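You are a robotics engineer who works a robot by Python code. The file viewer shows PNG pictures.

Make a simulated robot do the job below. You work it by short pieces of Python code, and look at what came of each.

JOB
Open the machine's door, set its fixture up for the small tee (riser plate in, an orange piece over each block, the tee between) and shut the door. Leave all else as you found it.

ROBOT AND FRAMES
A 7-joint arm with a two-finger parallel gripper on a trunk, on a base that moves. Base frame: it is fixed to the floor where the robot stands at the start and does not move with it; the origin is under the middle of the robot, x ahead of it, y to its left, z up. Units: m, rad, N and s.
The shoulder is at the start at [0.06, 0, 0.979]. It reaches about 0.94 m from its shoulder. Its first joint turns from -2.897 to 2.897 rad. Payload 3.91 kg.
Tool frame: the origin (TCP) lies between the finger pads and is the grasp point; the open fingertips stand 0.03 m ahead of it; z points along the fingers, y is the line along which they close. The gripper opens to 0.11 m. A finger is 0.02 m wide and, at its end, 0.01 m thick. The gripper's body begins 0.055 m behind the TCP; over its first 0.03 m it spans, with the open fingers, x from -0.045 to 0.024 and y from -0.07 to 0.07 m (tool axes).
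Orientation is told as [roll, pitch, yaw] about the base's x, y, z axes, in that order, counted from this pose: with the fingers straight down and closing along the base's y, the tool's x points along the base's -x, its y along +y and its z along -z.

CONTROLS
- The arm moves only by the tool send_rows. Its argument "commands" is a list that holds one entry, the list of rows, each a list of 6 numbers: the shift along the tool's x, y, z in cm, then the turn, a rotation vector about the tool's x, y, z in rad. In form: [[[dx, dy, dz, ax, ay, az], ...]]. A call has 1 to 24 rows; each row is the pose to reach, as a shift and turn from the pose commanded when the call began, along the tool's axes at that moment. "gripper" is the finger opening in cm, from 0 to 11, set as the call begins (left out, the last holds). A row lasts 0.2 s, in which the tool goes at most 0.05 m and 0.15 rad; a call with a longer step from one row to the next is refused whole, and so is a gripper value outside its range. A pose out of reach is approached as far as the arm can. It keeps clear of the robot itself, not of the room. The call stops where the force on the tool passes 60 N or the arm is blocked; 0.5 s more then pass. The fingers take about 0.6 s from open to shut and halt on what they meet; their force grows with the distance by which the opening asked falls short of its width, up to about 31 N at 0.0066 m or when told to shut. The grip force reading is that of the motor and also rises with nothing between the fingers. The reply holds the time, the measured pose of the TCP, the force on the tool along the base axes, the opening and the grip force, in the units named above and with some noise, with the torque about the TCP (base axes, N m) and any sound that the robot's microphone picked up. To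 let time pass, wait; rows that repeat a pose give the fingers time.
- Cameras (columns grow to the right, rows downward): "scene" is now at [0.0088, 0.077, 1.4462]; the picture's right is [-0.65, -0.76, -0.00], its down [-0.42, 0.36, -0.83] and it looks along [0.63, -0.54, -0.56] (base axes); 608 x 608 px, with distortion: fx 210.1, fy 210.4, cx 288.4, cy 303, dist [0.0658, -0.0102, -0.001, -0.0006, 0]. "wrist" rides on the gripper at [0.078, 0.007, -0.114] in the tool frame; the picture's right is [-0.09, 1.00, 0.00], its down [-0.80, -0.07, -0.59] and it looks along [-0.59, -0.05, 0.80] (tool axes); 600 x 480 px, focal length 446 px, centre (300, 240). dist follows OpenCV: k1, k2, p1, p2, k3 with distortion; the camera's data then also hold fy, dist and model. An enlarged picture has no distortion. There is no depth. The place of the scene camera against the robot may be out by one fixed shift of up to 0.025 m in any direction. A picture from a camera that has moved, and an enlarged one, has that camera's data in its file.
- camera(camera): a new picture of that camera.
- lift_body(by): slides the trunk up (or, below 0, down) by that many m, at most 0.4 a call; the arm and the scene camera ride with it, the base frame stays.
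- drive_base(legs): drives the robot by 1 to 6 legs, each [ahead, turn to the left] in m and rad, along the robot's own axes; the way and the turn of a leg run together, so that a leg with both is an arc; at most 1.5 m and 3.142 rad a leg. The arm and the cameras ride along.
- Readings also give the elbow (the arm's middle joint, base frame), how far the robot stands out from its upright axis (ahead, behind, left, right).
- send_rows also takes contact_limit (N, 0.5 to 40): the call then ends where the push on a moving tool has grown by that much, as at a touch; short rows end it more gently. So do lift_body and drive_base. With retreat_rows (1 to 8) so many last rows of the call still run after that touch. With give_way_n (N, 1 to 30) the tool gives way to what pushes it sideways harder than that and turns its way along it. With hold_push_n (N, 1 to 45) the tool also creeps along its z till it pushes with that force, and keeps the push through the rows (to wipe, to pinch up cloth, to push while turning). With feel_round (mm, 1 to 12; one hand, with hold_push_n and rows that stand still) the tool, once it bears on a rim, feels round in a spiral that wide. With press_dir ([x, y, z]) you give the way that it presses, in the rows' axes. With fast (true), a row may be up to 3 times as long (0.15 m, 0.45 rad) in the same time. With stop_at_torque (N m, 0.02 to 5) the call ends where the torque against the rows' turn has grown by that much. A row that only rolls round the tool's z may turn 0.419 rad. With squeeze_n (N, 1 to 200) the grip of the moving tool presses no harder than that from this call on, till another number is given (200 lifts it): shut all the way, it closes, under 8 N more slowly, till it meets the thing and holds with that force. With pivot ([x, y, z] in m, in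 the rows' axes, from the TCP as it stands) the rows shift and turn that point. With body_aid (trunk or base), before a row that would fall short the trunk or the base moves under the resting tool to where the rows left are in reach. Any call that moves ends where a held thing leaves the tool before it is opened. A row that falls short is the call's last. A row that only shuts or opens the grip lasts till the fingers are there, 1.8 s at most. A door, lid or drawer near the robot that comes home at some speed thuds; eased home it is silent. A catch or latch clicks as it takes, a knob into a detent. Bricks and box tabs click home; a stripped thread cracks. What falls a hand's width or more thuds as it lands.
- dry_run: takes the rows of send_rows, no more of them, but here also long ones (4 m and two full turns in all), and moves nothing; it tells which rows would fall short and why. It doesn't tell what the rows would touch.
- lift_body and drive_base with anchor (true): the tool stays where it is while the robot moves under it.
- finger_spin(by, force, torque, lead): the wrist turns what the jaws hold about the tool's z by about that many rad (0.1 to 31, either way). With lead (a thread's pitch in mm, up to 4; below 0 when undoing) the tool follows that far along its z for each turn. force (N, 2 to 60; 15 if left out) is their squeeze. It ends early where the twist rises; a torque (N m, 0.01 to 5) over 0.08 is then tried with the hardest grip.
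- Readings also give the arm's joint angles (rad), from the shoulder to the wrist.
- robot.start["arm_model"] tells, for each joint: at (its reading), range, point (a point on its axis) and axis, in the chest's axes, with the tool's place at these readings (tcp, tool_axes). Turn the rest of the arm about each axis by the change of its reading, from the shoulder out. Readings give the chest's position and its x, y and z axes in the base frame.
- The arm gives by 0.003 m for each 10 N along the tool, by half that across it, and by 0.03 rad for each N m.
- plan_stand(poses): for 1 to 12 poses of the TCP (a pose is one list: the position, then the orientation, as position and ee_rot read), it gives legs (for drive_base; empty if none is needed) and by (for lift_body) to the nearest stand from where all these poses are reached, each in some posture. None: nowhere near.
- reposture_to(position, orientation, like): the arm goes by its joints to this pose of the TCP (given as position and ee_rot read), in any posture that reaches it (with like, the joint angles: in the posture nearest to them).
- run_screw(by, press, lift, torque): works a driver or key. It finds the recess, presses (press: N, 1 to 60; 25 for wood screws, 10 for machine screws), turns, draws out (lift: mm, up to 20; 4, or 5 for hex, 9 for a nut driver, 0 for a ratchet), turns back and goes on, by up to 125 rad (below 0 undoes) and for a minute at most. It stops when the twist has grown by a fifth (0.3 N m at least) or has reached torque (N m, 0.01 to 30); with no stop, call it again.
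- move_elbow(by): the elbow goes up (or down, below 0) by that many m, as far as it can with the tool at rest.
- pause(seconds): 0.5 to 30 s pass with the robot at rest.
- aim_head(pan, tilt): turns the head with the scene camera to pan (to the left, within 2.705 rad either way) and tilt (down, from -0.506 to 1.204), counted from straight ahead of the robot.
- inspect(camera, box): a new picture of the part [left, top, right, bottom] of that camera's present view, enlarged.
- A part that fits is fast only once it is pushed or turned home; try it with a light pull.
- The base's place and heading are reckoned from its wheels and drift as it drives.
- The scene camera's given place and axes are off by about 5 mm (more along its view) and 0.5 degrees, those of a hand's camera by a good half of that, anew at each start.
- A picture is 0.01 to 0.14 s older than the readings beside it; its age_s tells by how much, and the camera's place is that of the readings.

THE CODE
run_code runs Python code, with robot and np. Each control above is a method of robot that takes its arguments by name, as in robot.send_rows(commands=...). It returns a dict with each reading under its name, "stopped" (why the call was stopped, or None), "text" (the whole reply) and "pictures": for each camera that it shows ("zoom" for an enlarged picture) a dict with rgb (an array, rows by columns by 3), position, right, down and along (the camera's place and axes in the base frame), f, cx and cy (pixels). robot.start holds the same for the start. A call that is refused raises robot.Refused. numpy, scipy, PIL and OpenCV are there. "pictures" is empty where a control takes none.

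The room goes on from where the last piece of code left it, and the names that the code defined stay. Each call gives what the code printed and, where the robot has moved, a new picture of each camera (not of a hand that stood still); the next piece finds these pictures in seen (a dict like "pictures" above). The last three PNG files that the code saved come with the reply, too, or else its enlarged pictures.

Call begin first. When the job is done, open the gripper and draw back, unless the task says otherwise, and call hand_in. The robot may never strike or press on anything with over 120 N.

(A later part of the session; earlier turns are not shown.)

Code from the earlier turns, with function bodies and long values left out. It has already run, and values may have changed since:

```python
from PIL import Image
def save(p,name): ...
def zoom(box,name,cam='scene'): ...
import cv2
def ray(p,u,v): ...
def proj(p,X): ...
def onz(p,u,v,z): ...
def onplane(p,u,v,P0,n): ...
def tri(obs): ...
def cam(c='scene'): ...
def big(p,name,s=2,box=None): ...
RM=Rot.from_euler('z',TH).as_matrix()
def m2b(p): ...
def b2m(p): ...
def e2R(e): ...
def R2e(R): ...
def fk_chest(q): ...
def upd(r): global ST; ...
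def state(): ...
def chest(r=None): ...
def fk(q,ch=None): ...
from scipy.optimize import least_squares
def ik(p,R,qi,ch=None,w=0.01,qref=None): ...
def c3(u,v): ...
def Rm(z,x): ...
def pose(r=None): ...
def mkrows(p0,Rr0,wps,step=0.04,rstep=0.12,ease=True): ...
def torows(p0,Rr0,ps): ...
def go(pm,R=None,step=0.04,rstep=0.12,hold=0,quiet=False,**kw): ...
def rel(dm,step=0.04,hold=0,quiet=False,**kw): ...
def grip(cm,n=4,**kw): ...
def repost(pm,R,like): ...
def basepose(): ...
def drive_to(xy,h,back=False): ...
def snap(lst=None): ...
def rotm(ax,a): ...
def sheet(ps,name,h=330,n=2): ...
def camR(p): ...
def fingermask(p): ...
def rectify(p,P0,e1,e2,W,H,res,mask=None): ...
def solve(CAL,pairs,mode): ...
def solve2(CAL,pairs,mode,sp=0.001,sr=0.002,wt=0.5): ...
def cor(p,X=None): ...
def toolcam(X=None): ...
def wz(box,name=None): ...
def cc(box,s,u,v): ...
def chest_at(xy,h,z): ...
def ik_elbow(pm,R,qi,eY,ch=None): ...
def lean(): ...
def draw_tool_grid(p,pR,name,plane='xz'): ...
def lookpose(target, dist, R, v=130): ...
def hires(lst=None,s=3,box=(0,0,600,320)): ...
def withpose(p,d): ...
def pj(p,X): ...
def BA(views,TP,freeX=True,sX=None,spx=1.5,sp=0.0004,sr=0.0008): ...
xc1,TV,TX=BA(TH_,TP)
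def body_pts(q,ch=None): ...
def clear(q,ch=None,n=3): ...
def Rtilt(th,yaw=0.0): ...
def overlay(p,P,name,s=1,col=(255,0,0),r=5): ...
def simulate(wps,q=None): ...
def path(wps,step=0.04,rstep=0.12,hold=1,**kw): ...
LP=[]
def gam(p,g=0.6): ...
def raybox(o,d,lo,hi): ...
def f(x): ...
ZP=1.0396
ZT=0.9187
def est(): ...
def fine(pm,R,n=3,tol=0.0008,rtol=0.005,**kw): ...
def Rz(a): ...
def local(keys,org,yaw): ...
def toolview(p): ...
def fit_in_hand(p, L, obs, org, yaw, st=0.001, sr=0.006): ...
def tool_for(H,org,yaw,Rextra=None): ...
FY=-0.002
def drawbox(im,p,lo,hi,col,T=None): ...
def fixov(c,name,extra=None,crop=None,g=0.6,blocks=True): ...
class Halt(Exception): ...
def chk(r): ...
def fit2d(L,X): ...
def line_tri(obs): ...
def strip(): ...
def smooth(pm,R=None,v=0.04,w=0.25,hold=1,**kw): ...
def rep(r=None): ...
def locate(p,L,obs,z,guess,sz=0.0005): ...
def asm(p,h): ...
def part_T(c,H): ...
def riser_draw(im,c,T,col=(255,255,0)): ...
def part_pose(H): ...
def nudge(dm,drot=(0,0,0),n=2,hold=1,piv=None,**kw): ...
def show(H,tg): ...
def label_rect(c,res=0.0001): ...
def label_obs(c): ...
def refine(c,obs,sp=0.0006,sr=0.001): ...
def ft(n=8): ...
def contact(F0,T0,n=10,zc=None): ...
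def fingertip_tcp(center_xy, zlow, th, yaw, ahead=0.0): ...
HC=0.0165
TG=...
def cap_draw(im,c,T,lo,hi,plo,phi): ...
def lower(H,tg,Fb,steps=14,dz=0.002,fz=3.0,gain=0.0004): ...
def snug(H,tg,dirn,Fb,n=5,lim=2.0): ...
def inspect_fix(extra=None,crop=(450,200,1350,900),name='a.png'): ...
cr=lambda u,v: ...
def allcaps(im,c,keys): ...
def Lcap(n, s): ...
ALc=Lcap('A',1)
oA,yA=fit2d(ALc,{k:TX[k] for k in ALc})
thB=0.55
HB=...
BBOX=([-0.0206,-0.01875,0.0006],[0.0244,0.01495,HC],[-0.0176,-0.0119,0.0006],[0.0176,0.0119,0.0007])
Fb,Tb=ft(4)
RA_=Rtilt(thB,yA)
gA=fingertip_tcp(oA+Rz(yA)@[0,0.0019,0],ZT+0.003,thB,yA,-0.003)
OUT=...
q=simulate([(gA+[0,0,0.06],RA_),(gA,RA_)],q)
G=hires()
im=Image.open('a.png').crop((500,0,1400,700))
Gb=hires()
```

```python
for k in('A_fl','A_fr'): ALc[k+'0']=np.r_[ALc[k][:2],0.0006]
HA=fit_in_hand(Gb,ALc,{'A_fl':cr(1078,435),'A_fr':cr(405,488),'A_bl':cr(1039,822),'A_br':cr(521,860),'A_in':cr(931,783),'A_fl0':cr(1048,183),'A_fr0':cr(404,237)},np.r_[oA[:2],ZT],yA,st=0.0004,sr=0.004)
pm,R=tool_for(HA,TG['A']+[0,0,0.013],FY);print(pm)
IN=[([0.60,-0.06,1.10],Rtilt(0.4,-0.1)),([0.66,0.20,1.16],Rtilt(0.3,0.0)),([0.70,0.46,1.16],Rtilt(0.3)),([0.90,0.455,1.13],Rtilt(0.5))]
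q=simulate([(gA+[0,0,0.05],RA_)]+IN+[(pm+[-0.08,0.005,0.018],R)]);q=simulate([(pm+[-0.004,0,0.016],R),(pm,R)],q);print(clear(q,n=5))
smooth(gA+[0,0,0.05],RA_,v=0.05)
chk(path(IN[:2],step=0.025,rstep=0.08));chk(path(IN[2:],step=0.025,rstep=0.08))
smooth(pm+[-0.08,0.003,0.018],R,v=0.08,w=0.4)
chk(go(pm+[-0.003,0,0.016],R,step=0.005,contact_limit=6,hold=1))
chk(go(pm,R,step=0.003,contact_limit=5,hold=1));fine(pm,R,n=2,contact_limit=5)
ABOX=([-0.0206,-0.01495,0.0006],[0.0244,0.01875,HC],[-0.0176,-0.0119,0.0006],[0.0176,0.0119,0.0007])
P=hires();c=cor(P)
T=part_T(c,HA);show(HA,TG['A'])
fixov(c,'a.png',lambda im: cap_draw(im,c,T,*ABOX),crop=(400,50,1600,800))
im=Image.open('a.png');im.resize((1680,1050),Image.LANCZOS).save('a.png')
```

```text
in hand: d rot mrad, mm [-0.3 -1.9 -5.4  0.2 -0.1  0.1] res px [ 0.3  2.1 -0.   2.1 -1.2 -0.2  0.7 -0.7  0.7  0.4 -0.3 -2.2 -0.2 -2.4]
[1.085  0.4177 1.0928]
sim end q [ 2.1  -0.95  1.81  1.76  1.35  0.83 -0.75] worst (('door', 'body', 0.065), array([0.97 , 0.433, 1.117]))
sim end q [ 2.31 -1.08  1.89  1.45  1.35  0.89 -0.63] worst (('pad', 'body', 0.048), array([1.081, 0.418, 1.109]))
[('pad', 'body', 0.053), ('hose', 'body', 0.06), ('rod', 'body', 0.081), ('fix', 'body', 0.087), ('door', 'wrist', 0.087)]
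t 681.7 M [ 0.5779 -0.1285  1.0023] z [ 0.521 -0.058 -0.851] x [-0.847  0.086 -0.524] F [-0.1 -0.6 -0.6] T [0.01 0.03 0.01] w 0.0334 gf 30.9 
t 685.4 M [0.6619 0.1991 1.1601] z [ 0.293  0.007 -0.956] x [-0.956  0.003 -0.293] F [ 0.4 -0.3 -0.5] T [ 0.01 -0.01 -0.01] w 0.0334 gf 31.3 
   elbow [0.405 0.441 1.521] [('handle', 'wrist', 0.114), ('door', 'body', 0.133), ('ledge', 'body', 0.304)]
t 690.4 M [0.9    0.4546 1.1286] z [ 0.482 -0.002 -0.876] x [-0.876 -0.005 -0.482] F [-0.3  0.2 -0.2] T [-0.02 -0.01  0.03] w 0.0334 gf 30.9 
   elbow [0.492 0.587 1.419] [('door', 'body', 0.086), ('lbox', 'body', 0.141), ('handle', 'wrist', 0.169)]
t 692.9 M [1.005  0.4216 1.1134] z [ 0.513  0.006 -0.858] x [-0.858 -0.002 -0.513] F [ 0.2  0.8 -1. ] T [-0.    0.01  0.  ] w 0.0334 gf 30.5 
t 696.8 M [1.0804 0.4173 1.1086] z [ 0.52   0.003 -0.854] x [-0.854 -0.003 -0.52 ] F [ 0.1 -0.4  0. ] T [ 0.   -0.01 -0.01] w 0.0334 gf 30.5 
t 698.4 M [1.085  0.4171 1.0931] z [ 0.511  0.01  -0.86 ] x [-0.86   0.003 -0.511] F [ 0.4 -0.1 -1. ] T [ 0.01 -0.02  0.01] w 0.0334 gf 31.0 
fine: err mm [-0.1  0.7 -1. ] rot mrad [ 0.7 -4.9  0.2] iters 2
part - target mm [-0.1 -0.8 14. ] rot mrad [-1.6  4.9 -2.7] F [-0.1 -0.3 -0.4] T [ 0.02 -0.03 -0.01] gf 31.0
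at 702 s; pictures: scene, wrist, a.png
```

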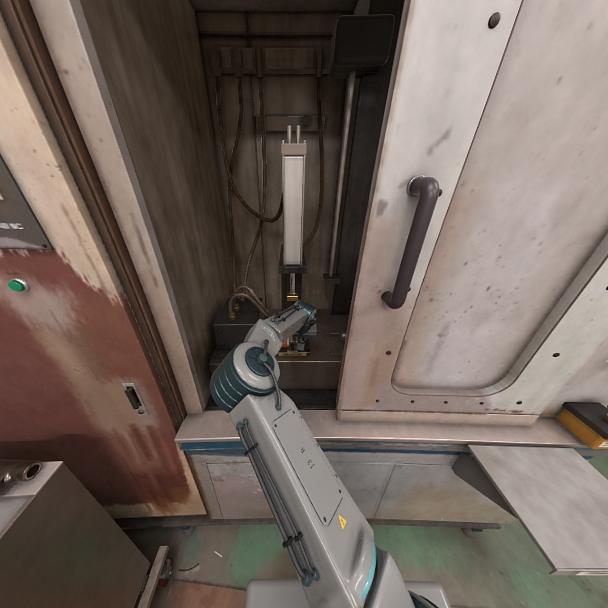

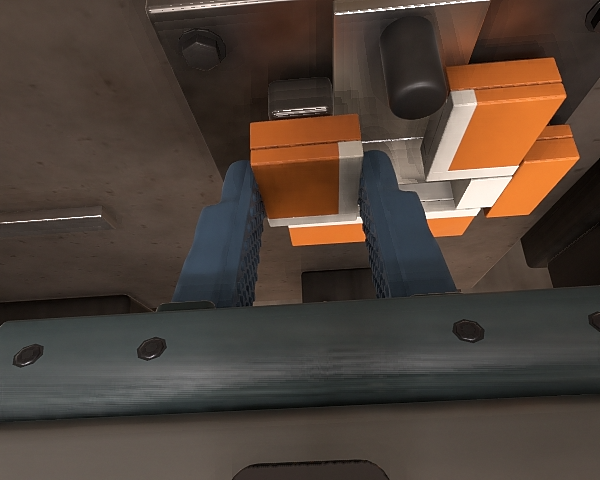

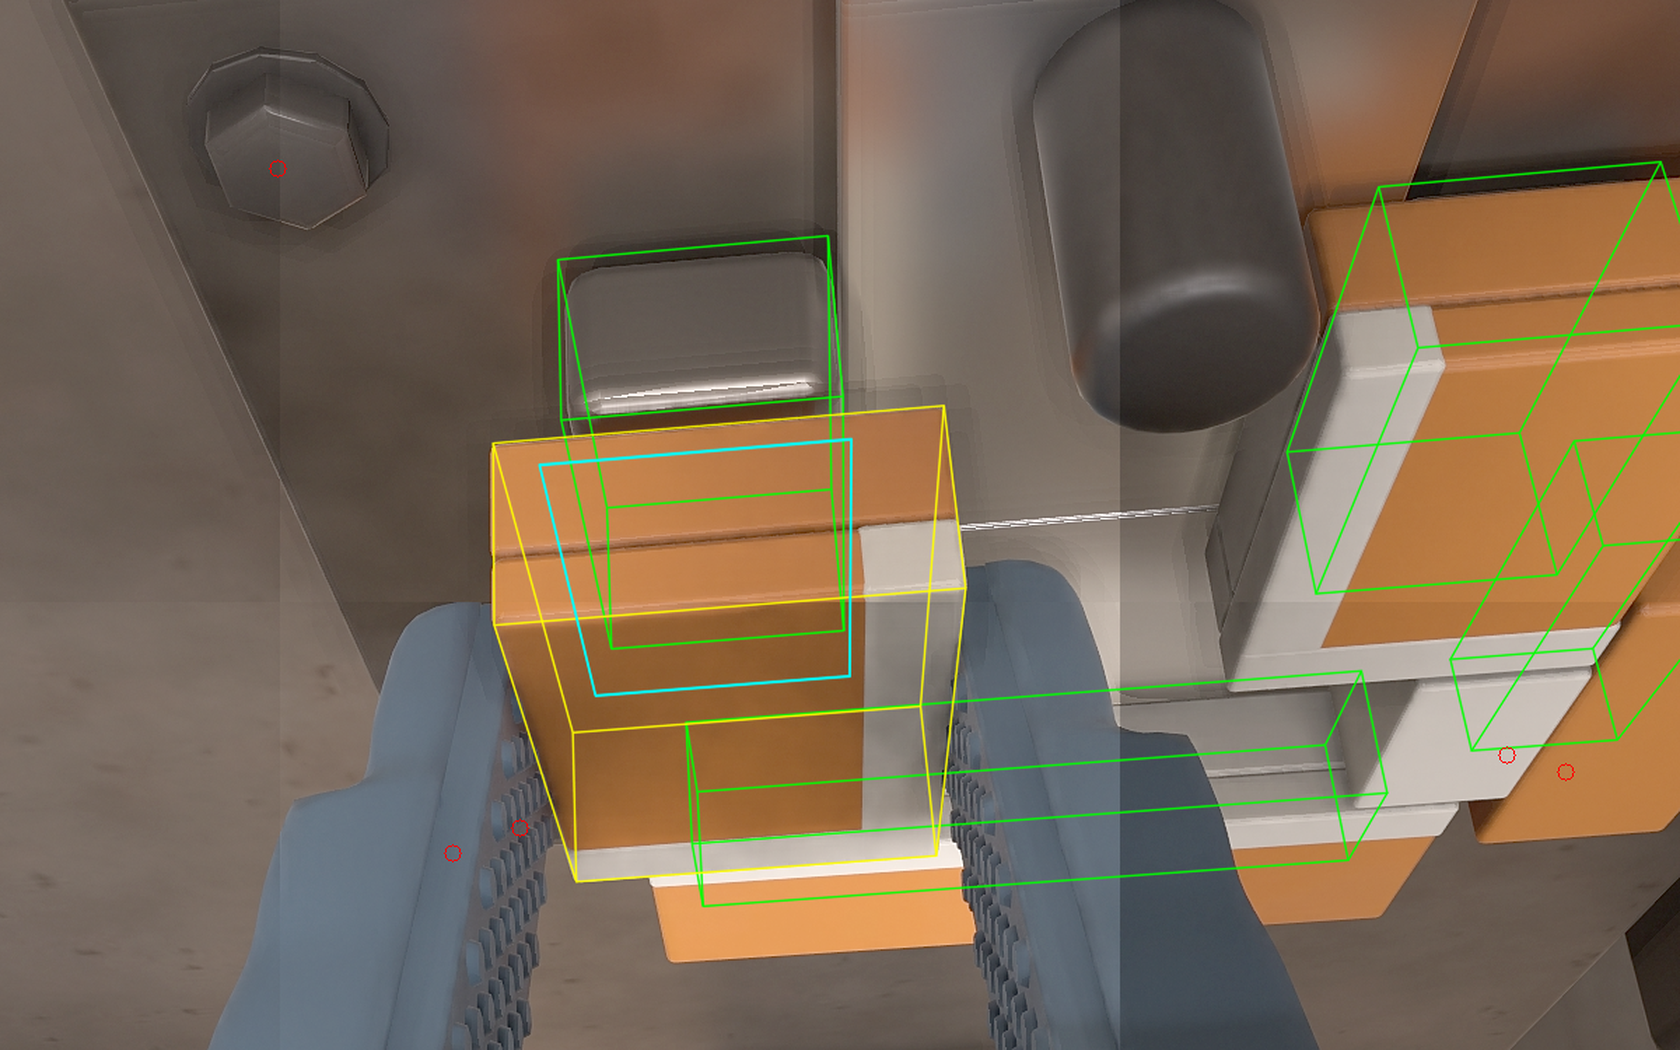

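```python
Fb,Tb=ft(4);print(Fb,Tb)
nudge([0.0002,0.0009,-0.001]);show(HA,TG['A'])
d=lower(HA,TG['A'],Fb,dz=0.0018)
```

```text
[-0.0648 -0.0571 -0.2575] [ 0.0009 -0.0103  0.015 ]
part - target mm [ 0.  -0.6 13.7] rot mrad [-2.9  4.9 -2.9] F [ 0.1  0.  -0.3] T [-0.    0.01 -0.04] gf 30.9
part - target mm [ 1.  -0.   9.5] rot mrad [-1.   4.  -2.8] F [ 0.3  0.3 -0.4] T [ 0.01 -0.01  0.01] gf 31.1
part - target mm [0.9 0.6 9.3] rot mrad [-1.2  3.2 -2.2] F [ 0.4 -0.1 -0.3] T [ 0.01  0.   -0.01] gf 30.9
part - target mm [0.  0.7 7.5] rot mrad [-2.4  6.2 -2.2] F [-1.3 -0.2  1.2] T [0.02 0.04 0.  ] gf 30.7
part - target mm [-0.5  0.9  6.1] rot mrad [-2.4  5.2 -3. ] F [-0.6 -0.1 -0.5] T [-0.03  0.05 -0.05] gf 30.8
part - target mm [ 0.9 -0.1  3.9] rot mrad [-2.8  5.3 -3.7] F [ 0.1 -0.1  0. ] T [-0.02  0.02 -0.03] gf 31.4
part - target mm [-0.3 -0.2  3.1] rot mrad [-2.7  5.  -3.6] F [-0.3 -0.6 -0.4] T [-0.02  0.   -0.05] gf 30.4
part - target mm [ 0.1  1.1 -0.6] rot mrad [-2.7  4.7 -3.3] F [-0.6 -0.6 -0.3] T [-0.01 -0.01 -0.01] gf 31.0
part - target mm [ 0.3 -0.2 -0.6] rot mrad [-2.4  4.2 -3.5] F [-0.4 -0.5  0.5] T [-0.   -0.02 -0.04] gf 31.1
part - target mm [ 0.3  0.5 -0.7] rot mrad [-1.8 -0.7 -4. ] F [ 0.3 -0.3  4.2] T [ 0.   -0.07  0.01] gf 31.3
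at 719 s; pictures: scene, wrist
```

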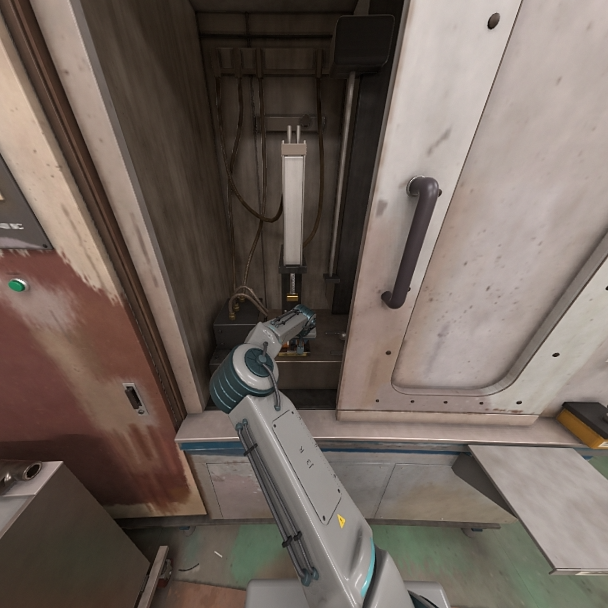

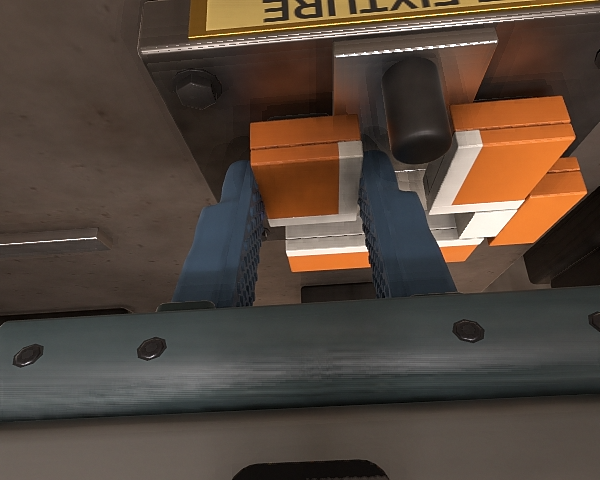

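```python
nudge([0,0,0.002]);show(HA,TG['A'])
snug(HA,TG['A'],[-1,0,0],Fb,n=5,lim=2.0)
nudge([0.0004,0,0]);
snug(HA,TG['A'],[0,-1,0],Fb,n=4,lim=1.5)
nudge([0,0.0004,-0.0005]);show(HA,TG['A'])
chk(grip(4.2,4))
chk(rel([-0.003,0,0.014],step=0.004,contact_limit=8))
chk(rel([-0.012,0,0.02],step=0.004,contact_limit=8))
chk(path([([1.03,0.44,1.135],Rtilt(0.5)),LP[3]],step=0.02))
chk(grip(11,3))
P=hires();N1=refine(cor(P),label_obs(cor(P)));save(gam(N1,0.8),'a.png')
chk(path([([1.045,0.45,1.125],Rtilt(0.1))],step=0.015))
P=hires();N2=refine(cor(P),label_obs(cor(P)));save(gam(N2,0.8),'b.png')
```

```text
part - target mm [-1.   0.5 -1. ] rot mrad [-1.6  2.9 -1.9] F [0.1 0.5 1.2] T [ 0.03 -0.05  0.01] gf 31.3
part - target mm [-0.9 -0.1 -1.6] rot mrad [-1.4 -1.  -2.6] F [0.3 0.2 4.4] T [ 0.03 -0.08 -0.02] gf 31.5
part - target mm [-0.9 -0.1 -1.6] rot mrad [-1.4 -1.7 -2.9] F [ 2.7 -0.4  4.1] T [ 0.   -0.09 -0.01] gf 31.0
part - target mm [-0.9 -0.1 -1.6] rot mrad [-1.4 -1.  -2.8] F [0.7 0.1 4.5] T [-0.   -0.11  0.  ] gf 31.1
part - target mm [-0.9 -0.2 -1.6] rot mrad [-0.1 -1.  -1.6] F [0.4 1.1 4.5] T [ 0.07 -0.07 -0.01] gf 31.5
part - target mm [-0.9 -0.2 -1.6] rot mrad [ 0.  -1.  -1.9] F [0.3 1.3 4.5] T [ 0.03 -0.08  0.  ] gf 30.4
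part - target mm [-1.  -0.3 -1.6] rot mrad [ 1.  -1.7 -2.6] F [2.7 2.6 4.8] T [ 0.06 -0.15  0.01] gf 31.4
part - target mm [-1.  -0.3 -1.6] rot mrad [ 1.1 -1.7 -3.8] F [2.7 3.1 4.6] T [ 0.08 -0.14 -0.03] gf 30.5
t 730.5 M [1.0845 0.416  1.0818] z [ 0.516  0.005 -0.857] x [-0.857  0.002 -0.516] F [-0.6  0.8 -0.1] T [0.01 0.03 0.04] w 0.0424 gf 0.1 
   > mean force: [0.05, 0.31, 0.08]
t 731.9 M [1.0794 0.4157 1.0928] z [ 0.516  0.005 -0.857] x [-0.857  0.002 -0.516] F [-0.4 -0.1 -0.8] T [-0.01  0.03 -0.02] w 0.0424 gf 0.0 
t 733.5 M [1.0681 0.4149 1.1115] z [ 0.516  0.005 -0.857] x [-0.857  0.002 -0.516] F [ 0.2 -0.2  0.7] T [-0.02  0.    0.01] w 0.0424 gf 0.0 
t 735.2 M [1.0115 0.4567 1.1388] z [ 0.641 -0.    -0.767] x [-0.767 -0.003 -0.641] F [-0.6  0.3  0.6] T [ 0.04 -0.02 -0.01] w 0.0424 gf 0.0 
   elbow [0.564 0.576 1.393] [('hose_b', 'body', 0.083), ('door', 'body', 0.094), ('hose', 'body', 0.094)]
t 736.5 M [1.0114 0.4568 1.1387] z [ 0.643 -0.001 -0.765] x [-0.765 -0.003 -0.643] F [ 0.4 -0.2  0.2] T [-0.04  0.01 -0.01] w 0.1098 gf 0.1 
   > mean force: [0.03, 0.08, -0.05]
refine n 3 rot [-0.1  0.   0. ] shift [ 0.13 -0.69  0.61] res 0.5
t 738.6 M [1.0438 0.4497 1.1275] z [ 0.096  0.006 -0.995] x [-0.995  0.001 -0.096] F [ 0.5 -0.  -0.4] T [-0.03  0.01  0.  ] w 0.1098 gf 0.1 
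   elbow [0.679 0.519 1.327] [('brk', 'fore', 0.025), ('pad', 'body', 0.031), ('hose', 'body', 0.035)]
refine n 7 rot [-0.2 -0.   0.5] shift [ 0.59 -0.32  0.27] res 0.8
at 739 s; pictures: scene, wrist, a.png, b.png
```

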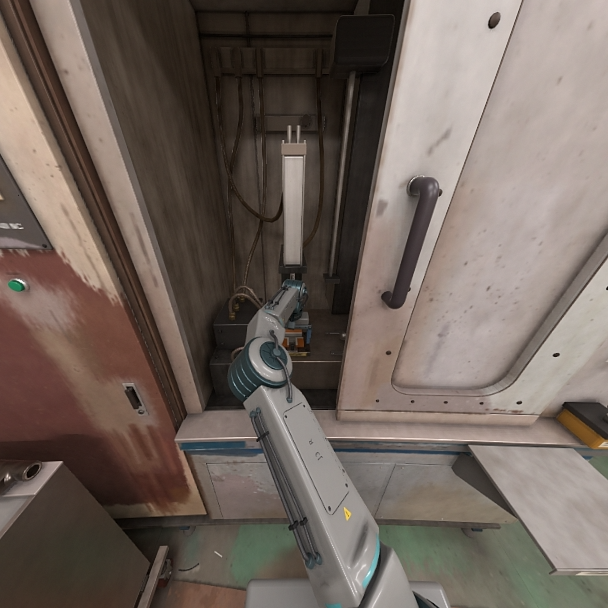

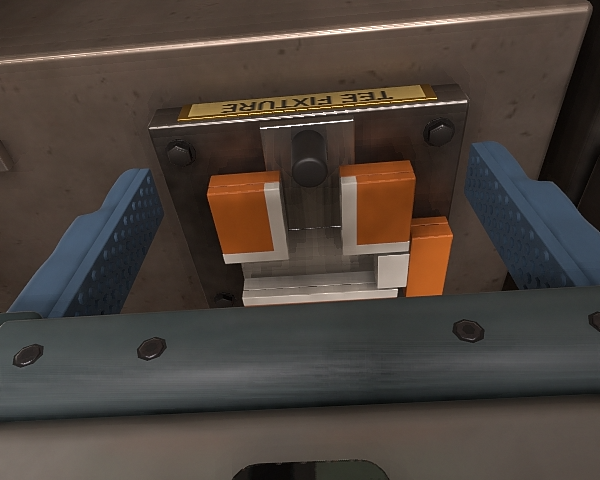

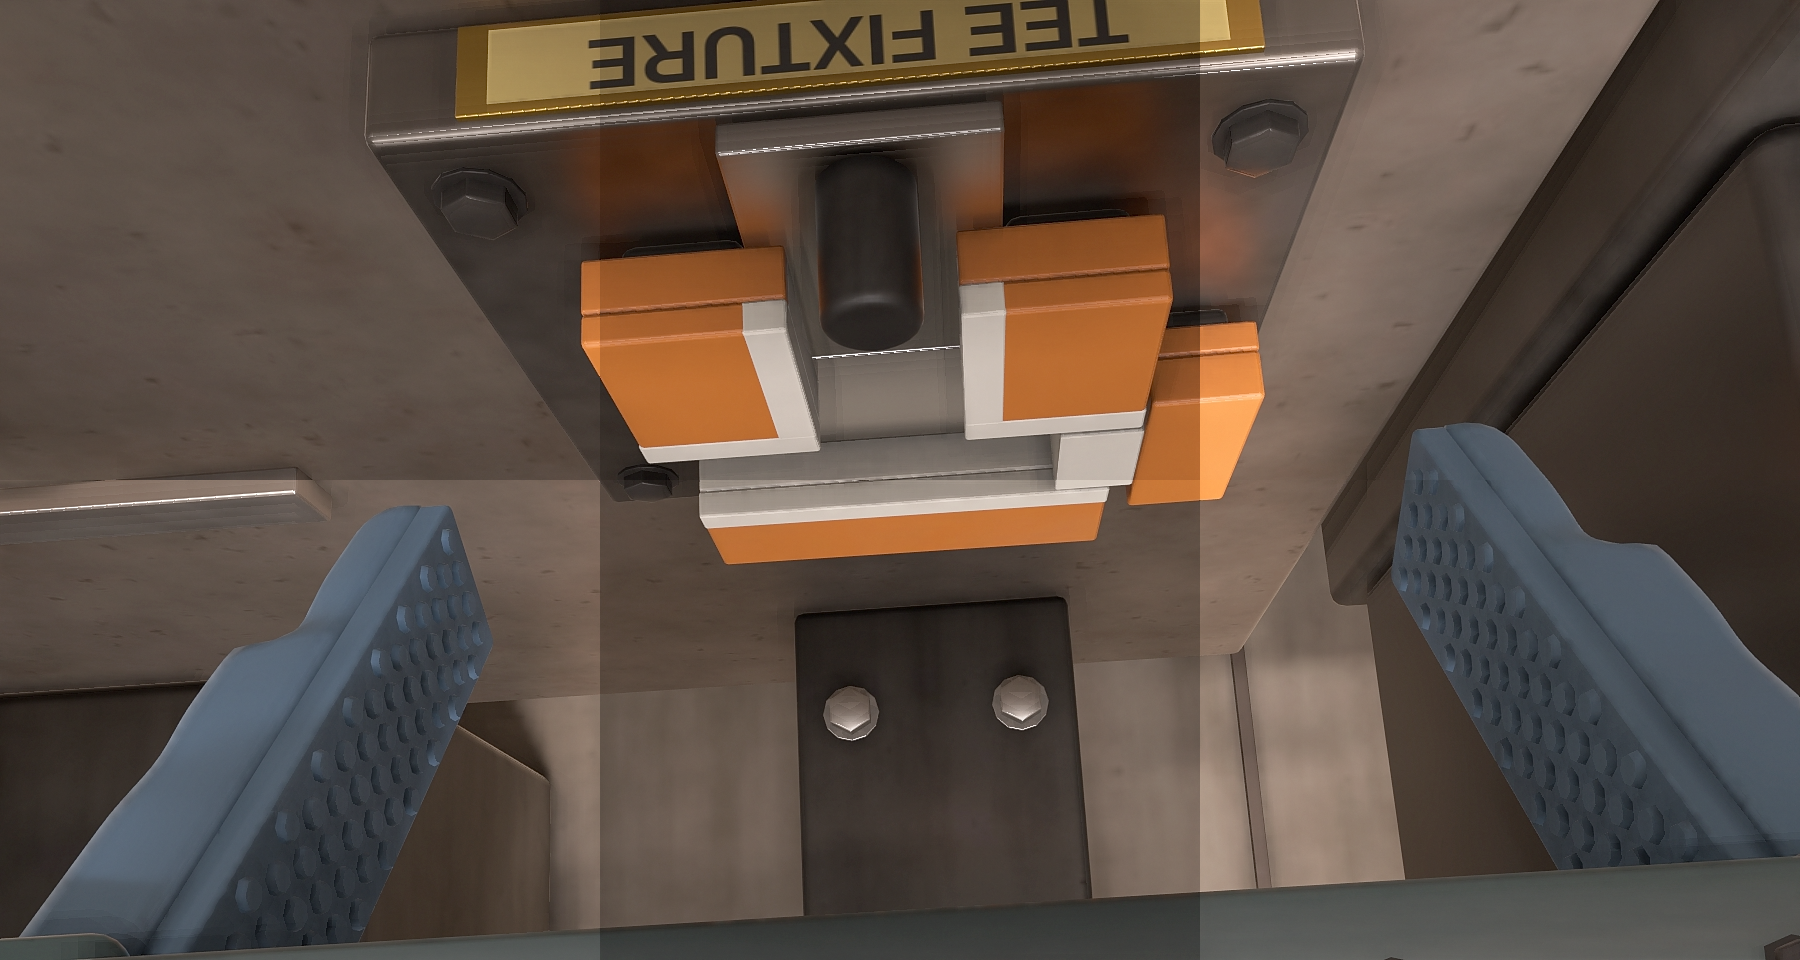

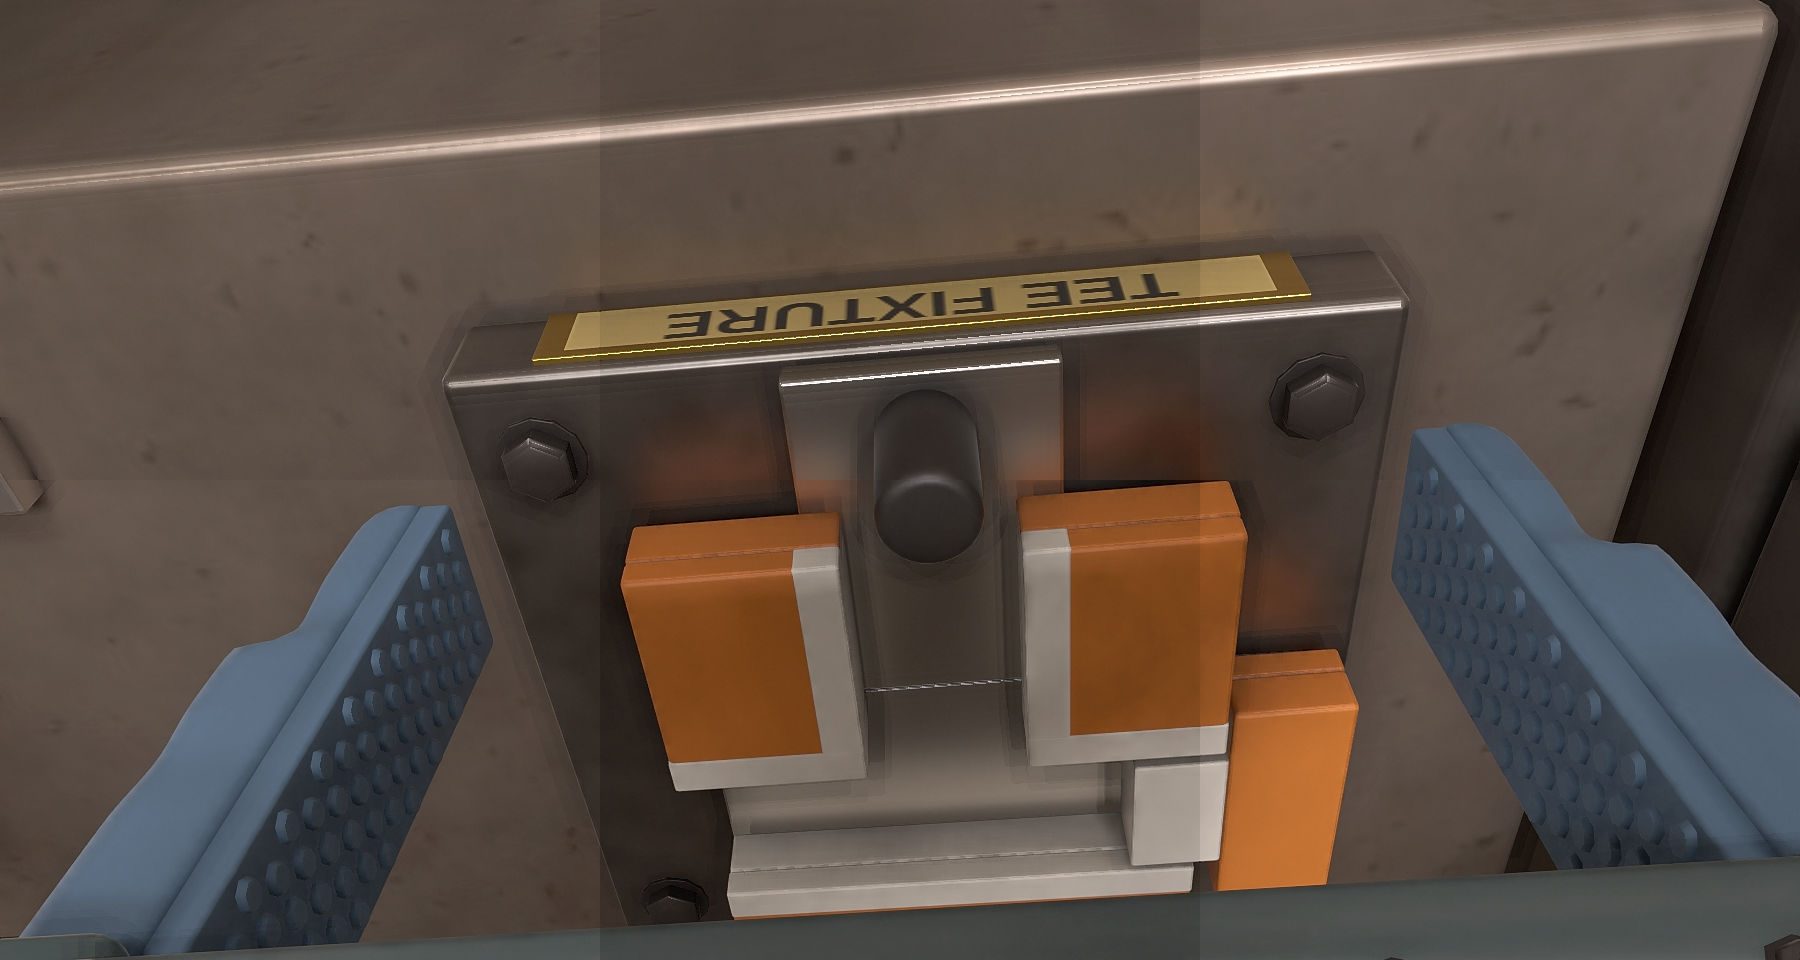

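```python
NP={'A_bl':((820,450),(866,778)),'A_br':((648,463),(676,791)),'A_fl':((786,328),(838,567)),'A_fr':((582,346),(622,585)),'B_br':((967,439),(1031,767)),'B_bl':((1143,427),(1225,753)),'B_fr':((962,313),(1023,552)),'B_fl':((1171,297),(1246,536)),'C_wf':((1060,435),(1136,768)),'C_wb':((1056,489),(1133,865)),'C_fl':((1264,393),(1358,706)),'D_fr':((700,517),(727,895)),'D_wl':((1104,500),(1190,891))}
NX={}
for k,(a,b) in NP.items():
    X,e=tri([(N1,*a),(N2,*b)]);NX[k]=b2m(X);print(k,((b2m(X)-[0,0,ZP])*1000).round(1),round(e[0]*1000,2),(b2m(onz(N2,*b,ZP+0.0218))*1000).round(1)[:2])
chk(path([([1.0,0.455,1.15],Rtilt(0.25))],step=0.02))
OUT=[([0.88,0.46,1.17],Rtilt(0.35)),([0.70,0.46,1.18],Rtilt(0.3)),([0.66,0.20,1.18],Rtilt(0.3,-0.1)),([0.60,-0.10,1.12],Rtilt(0.3,0.0))]
chk(path(OUT[:2]));chk(path(OUT[2:]))
R=Rtilt(-0.1);pm=lookpose([0.615,-0.353,0.933],0.23,R,100);print(pm);simulate([(pm,R)])
chk(path([(pm,R)]));E1=hires()
R=Rtilt(0.65);pm=lookpose([0.615,-0.353,0.933],0.19,R,100);print(pm);simulate([(pm,R)])
chk(path([(pm,R)],step=0.02));E2=hires()
Image.fromarray(np.hstack([gam(E1,.8)['rgb'][0:600,500:1350],gam(E2,.8)['rgb'][0:600,500:1350]])).save('a.png')
```

```text
A_bl [1119.5  434.1   21.7] 0.1 [1119.4  434. ]
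A_br [1119.3  400.2   21.9] 0.02 [1119.3  400.2]
A_fl [1074.5  434.2   21.1] 0.06 [1074.1  434.3]
A_fr [1074.5  400.6   21.5] 0.07 [1074.3  400.8]
B_br [1119.8  462.9   21.6] 0.05 [1119.6  462.9]
B_bl [1119.3  496.6   22. ] 0.11 [1119.5  496.5]
B_fr [1074.6  462.7   20.9] 0.04 [1074.   462.6]
B_fl [1074.9  496.4   20.9] 0.1 [1074.2  496.3]
C_wf [1122.4  481.2   21. ] 0.18 [1121.6  481.3]
C_wb [1147.2  481.5   21.7] 0.05 [1147.   481.5]
C_fl [1111.8  518.5   20.6] 0.07 [1110.6  518.1]
D_fr [1147.7  404.5   21.9] 0.07 [1147.9  404.4]
D_wl [1156.2  492.6   21.2] 0.18 [1155.6  492.6]
t 740.2 M [0.9989 0.4544 1.148 ] z [ 0.245 -0.005 -0.97 ] x [-0.97  -0.003 -0.244] F [-0.4 -0.  -0.3] T [-0.   -0.02 -0.03] w 0.1098 gf 0.2 
   elbow [0.613 0.555 1.368] [('hose_b', 'body', 0.071), ('hose', 'body', 0.076), ('pad', 'body', 0.085)]
t 743.0 M [0.6994 0.4628 1.1796] z [ 0.302  0.005 -0.953] x [-0.953  0.004 -0.302] F [-0.2 -0.1 -0.2] T [-0.02  0.    0.04] w 0.1098 gf 0.1 
   elbow [0.318 0.6   1.399] [('door', 'body', 0.134), ('handle', 'body', 0.183), ('jamb', 'body', 0.263)]
t 746.5 M [ 0.6008 -0.1036  1.122 ] z [ 0.293 -0.005 -0.956] x [-0.956 -0.004 -0.293] F [ 0.1 -0.5 -0.3] T [0.01 0.01 0.  ] w 0.1098 gf 0.1 
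   elbow [0.4   0.159 1.503] [('door', 'body', 0.193), ('tray', 'body', 0.246), ('valve', 'body', 0.264)]
[ 0.6289 -0.3521  1.038 ]
sim end q [ 1.27  1.19  0.21  0.55 -0.29  1.45 -1.15] worst (('valve', 'wrist', 0.066), array([ 0.629, -0.352,  1.038]))
t 748.4 M [ 0.6279 -0.3494  1.0397] z [-0.103 -0.    -0.995] x [-0.995  0.005  0.103] F [ 0.1 -0.2  0.2] T [-0.02 -0.01  0.03] w 0.1098 gf 0.0 
   elbow [ 0.517 -0.025  1.263] [('valve', 'wrist', 0.066), ('oil', 'body', 0.08), ('door', 'wrist', 0.109)]
[ 0.5868 -0.3529  0.9971]
sim end q [ 1.74  1.17  0.61  0.99  0.11  1.01 -1.54] worst (('valve', 'wrist', 0.091), array([ 0.623, -0.349,  1.03 ]))
t 750.9 M [ 0.587  -0.3513  0.9959] z [ 0.605  0.003 -0.796] x [-0.796  0.002 -0.605] F [-0.3  0.2  0.1] T [ 0.05  0.01 -0.01] w 0.1098 gf 0.1 
   elbow [ 0.358 -0.038  1.274] [('tray', 'body', 0.105), ('oil', 'body', 0.172), ('valve', 'body', 0.218)]
at 751 s; pictures: scene, wrist, a.png
```

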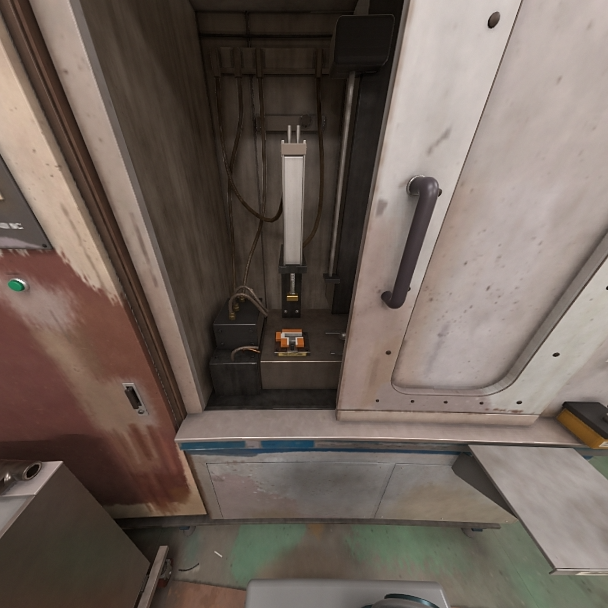

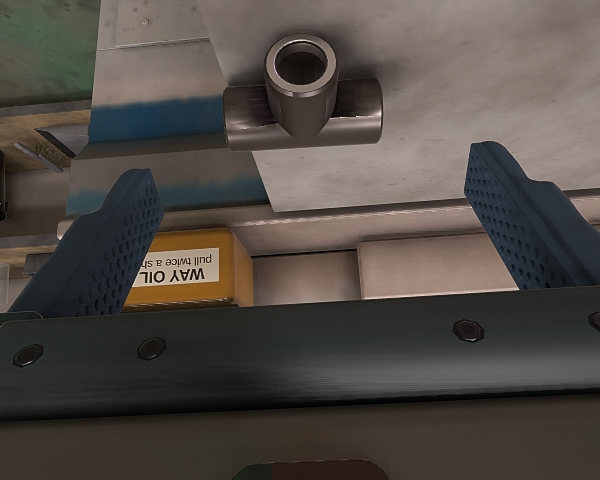

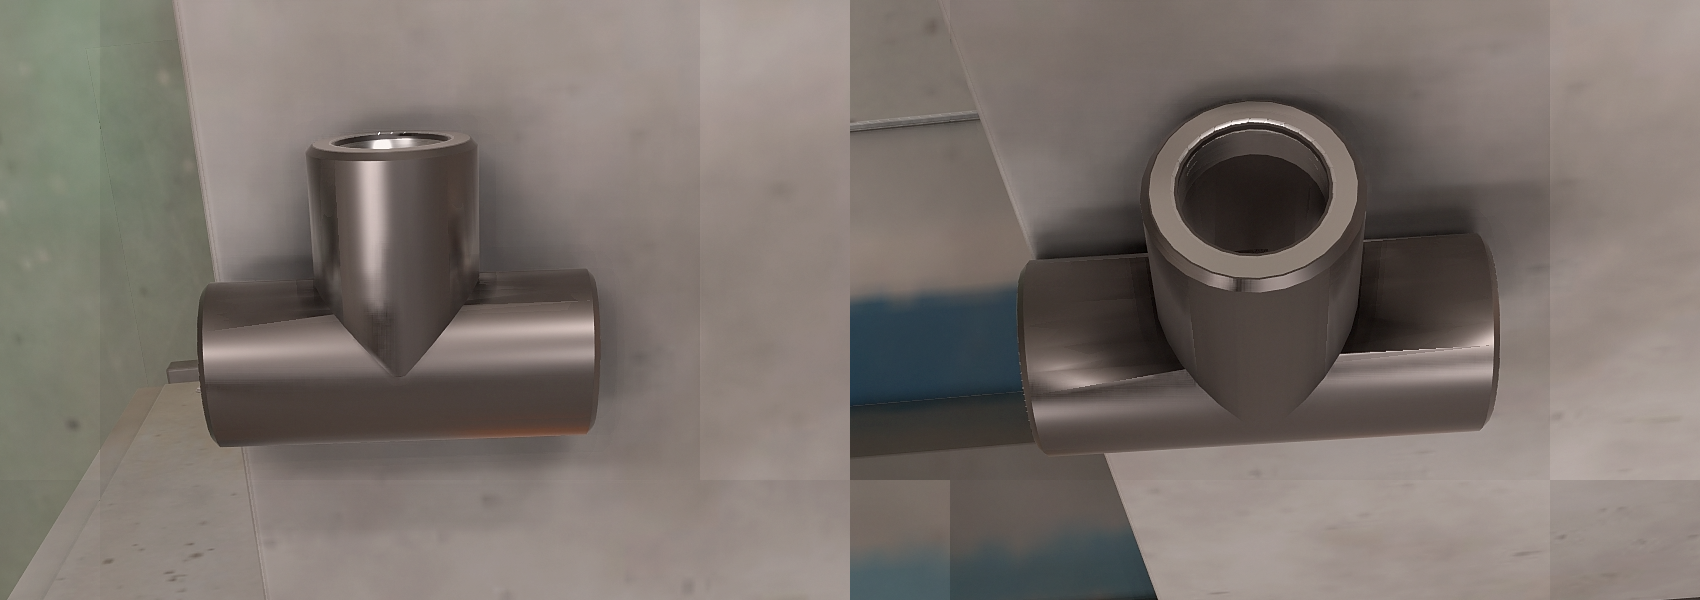

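```python
print(pose())
from PIL import Image
Image.fromarray(E1['rgb']).save('E1.png');Image.fromarray(E2['rgb']).save('E2.png')
```

```text
(array([ 0.4373, -0.5257,  0.9959]), array([[-0.7505,  0.3306,  0.5722],
       [ 0.2655,  0.9438, -0.1971],
       [-0.6052,  0.004 , -0.7961]]))
at 751 s; pictures: E1.png, E2.png
```

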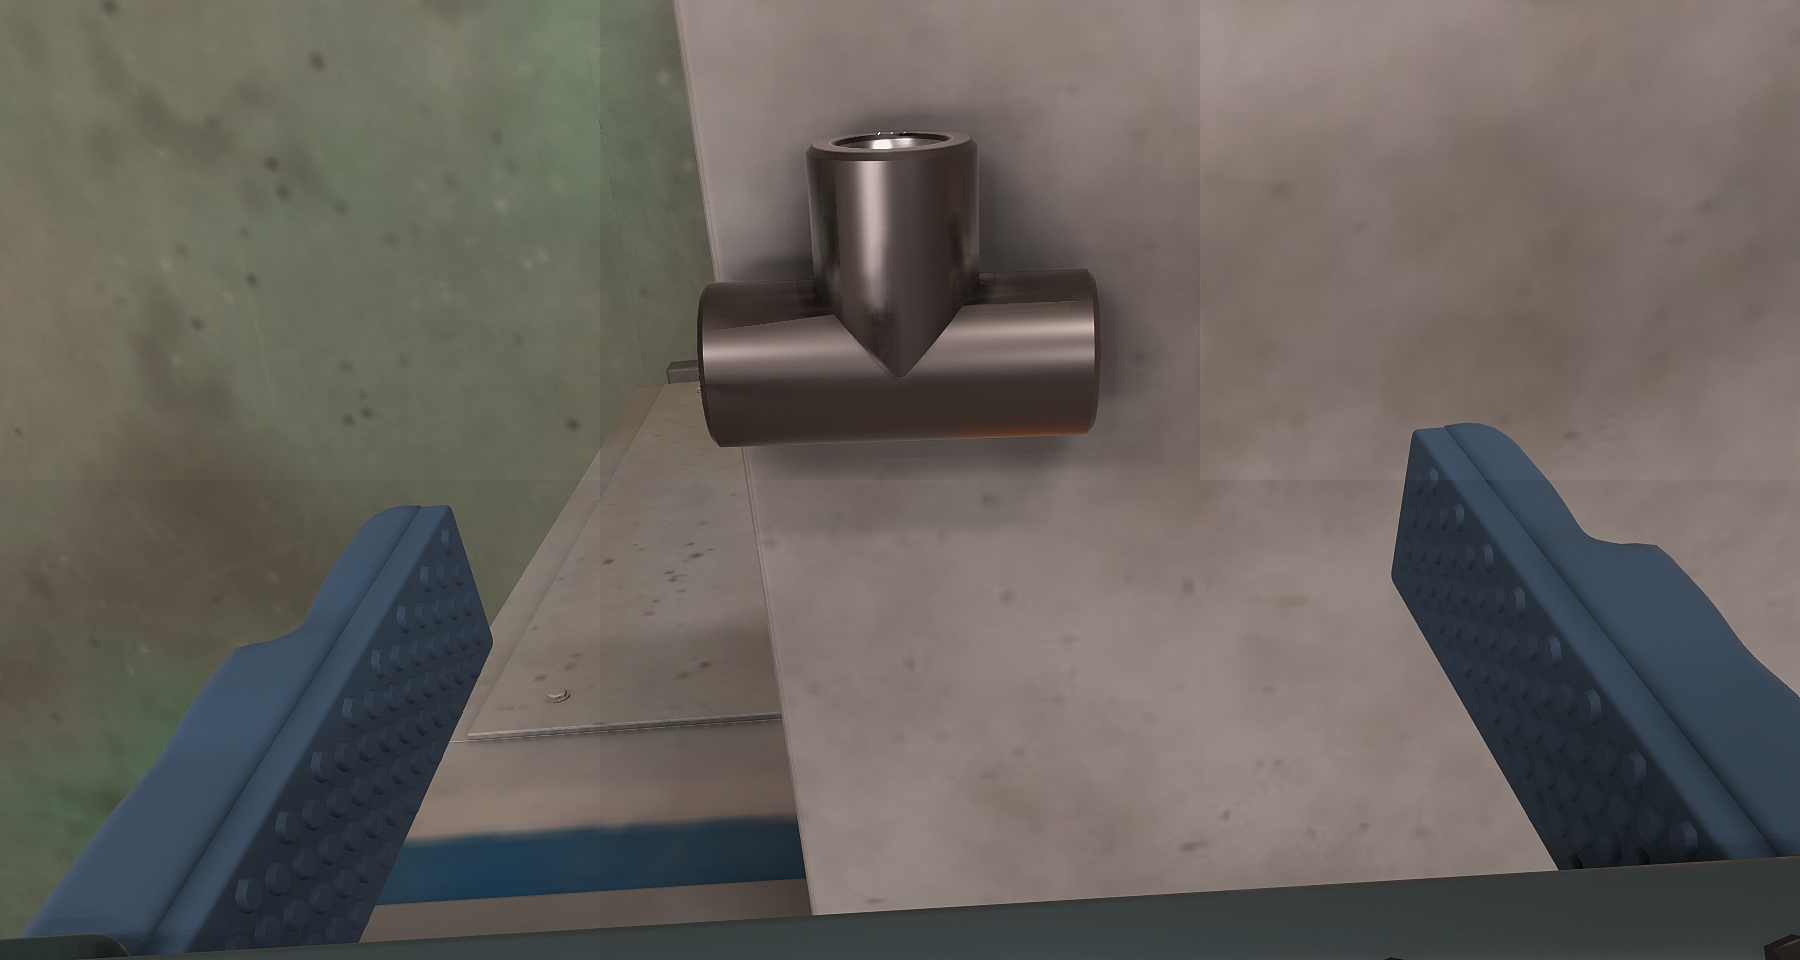

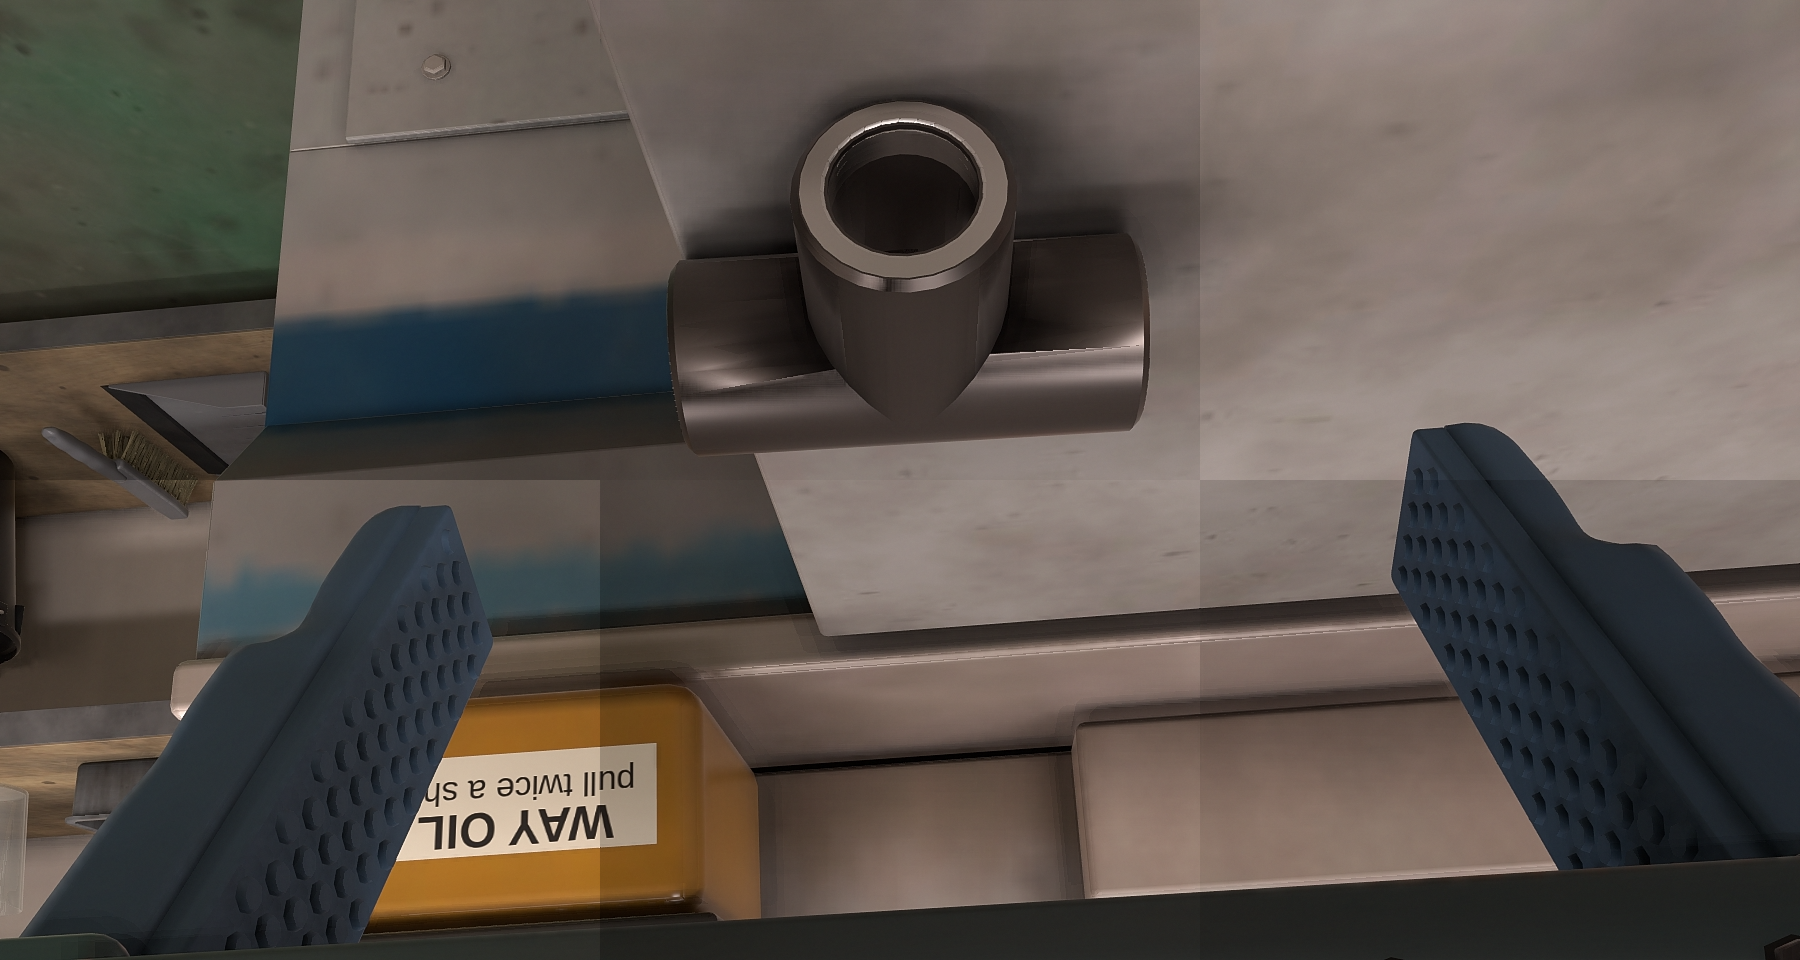

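```python
c1,c2=cor(E1),cor(E2)
def mray(c,u,v):
    o,d=ray(c,u,v);return RM.T@o,RM.T@d
def ldist(o,d,a,n):
    w=np.cross(d,n);w/=np.linalg.norm(w);return abs((o-a)@w)
TOBS=[(c1,dict(run=[(750,281),(1060,270),(750,445),(1060,434)],br=[(808,200),(979,200)],face=(892,142),apex=(899,377))),
      (c2,dict(run=[(740,256),(1080,236),(740,452),(1080,433)],br=[(791,200),(1016,190)],face=(902,189)))]
def tee_res(x,OBS):
    C=x[:3];R=Rz(x[3]);r=x[4];Lb=x[5];res=[]
    for c,o in OBS:
        for u in o['run']: res.append((ldist(*mray(c,*u),C,R[:,1])-r)*1000)
        for u in o['br']: res.append((ldist(*mray(c,*u),C,R[:,0])-r)*1000)
        if 'face' in o: res+=list((pj(c,m2b(C-R[:,0]*Lb))[0]-o['face'])/7)
        if 'apex' in o: res+=list((pj(c,m2b(C+[0,0,r]))[0]-o['apex'])/10)
    res.append((C[2]-r-ZT)*1000/1.0)
    return np.array(res)
s=least_squares(tee_res,[0.623,-0.353,0.932,0,0.0135,0.032],args=(TOBS,),x_scale=[.001,.001,.001,.01,.001,.001]);print(s.x,s.fun.round(2))
TEE=s.x
def tee_draw(c,C,R,r,Lb,Lh,name):
    im=gam(c['rgb'],0.6) if False else c['rgb'].copy()
    a=np.linspace(0,2*np.pi,60)
    def circ(cen,u,v,rr): return cen+np.outer(np.cos(a),u)*rr+np.outer(np.sin(a),v)*rr
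    for cs in [circ(C+R[:,1]*Lh,R[:,0],R[:,2],r-0.001),circ(C-R[:,1]*Lh,R[:,0],R[:,2],r-0.001),circ(C-R[:,0]*Lb,R[:,1],R[:,2],r-0.001),circ(C+R[:,1]*(Lh-0.001),R[:,0],R[:,2],r),circ(C-R[:,1]*(Lh-0.001),R[:,0],R[:,2],r)]:
        U=pj(c,cs@RM.T);cv2.polylines(im,[U.round().astype(np.int32)],True,(0,255,0),1)
    Image.fromarray(im).save(name)
tee_draw(c1,TEE[:3],Rz(TEE[3]),TEE[4],TEE[5],0.032,'a.png');tee_draw(c2,TEE[:3],Rz(TEE[3]),TEE[4],TEE[5],0.032,'b.png')
```

```text
[ 0.6234 -0.3535  0.9328 -0.0522  0.0134  0.0335] [-0.07 -0.09 -0.08 -0.23  0.21  0.04 -0.    0.22  0.01  0.54 -0.26 -0.26
  0.11  0.24 -0.25 -0.05  0.02 -0.27  0.79]
at 751 s; pictures: a.png, b.png
```

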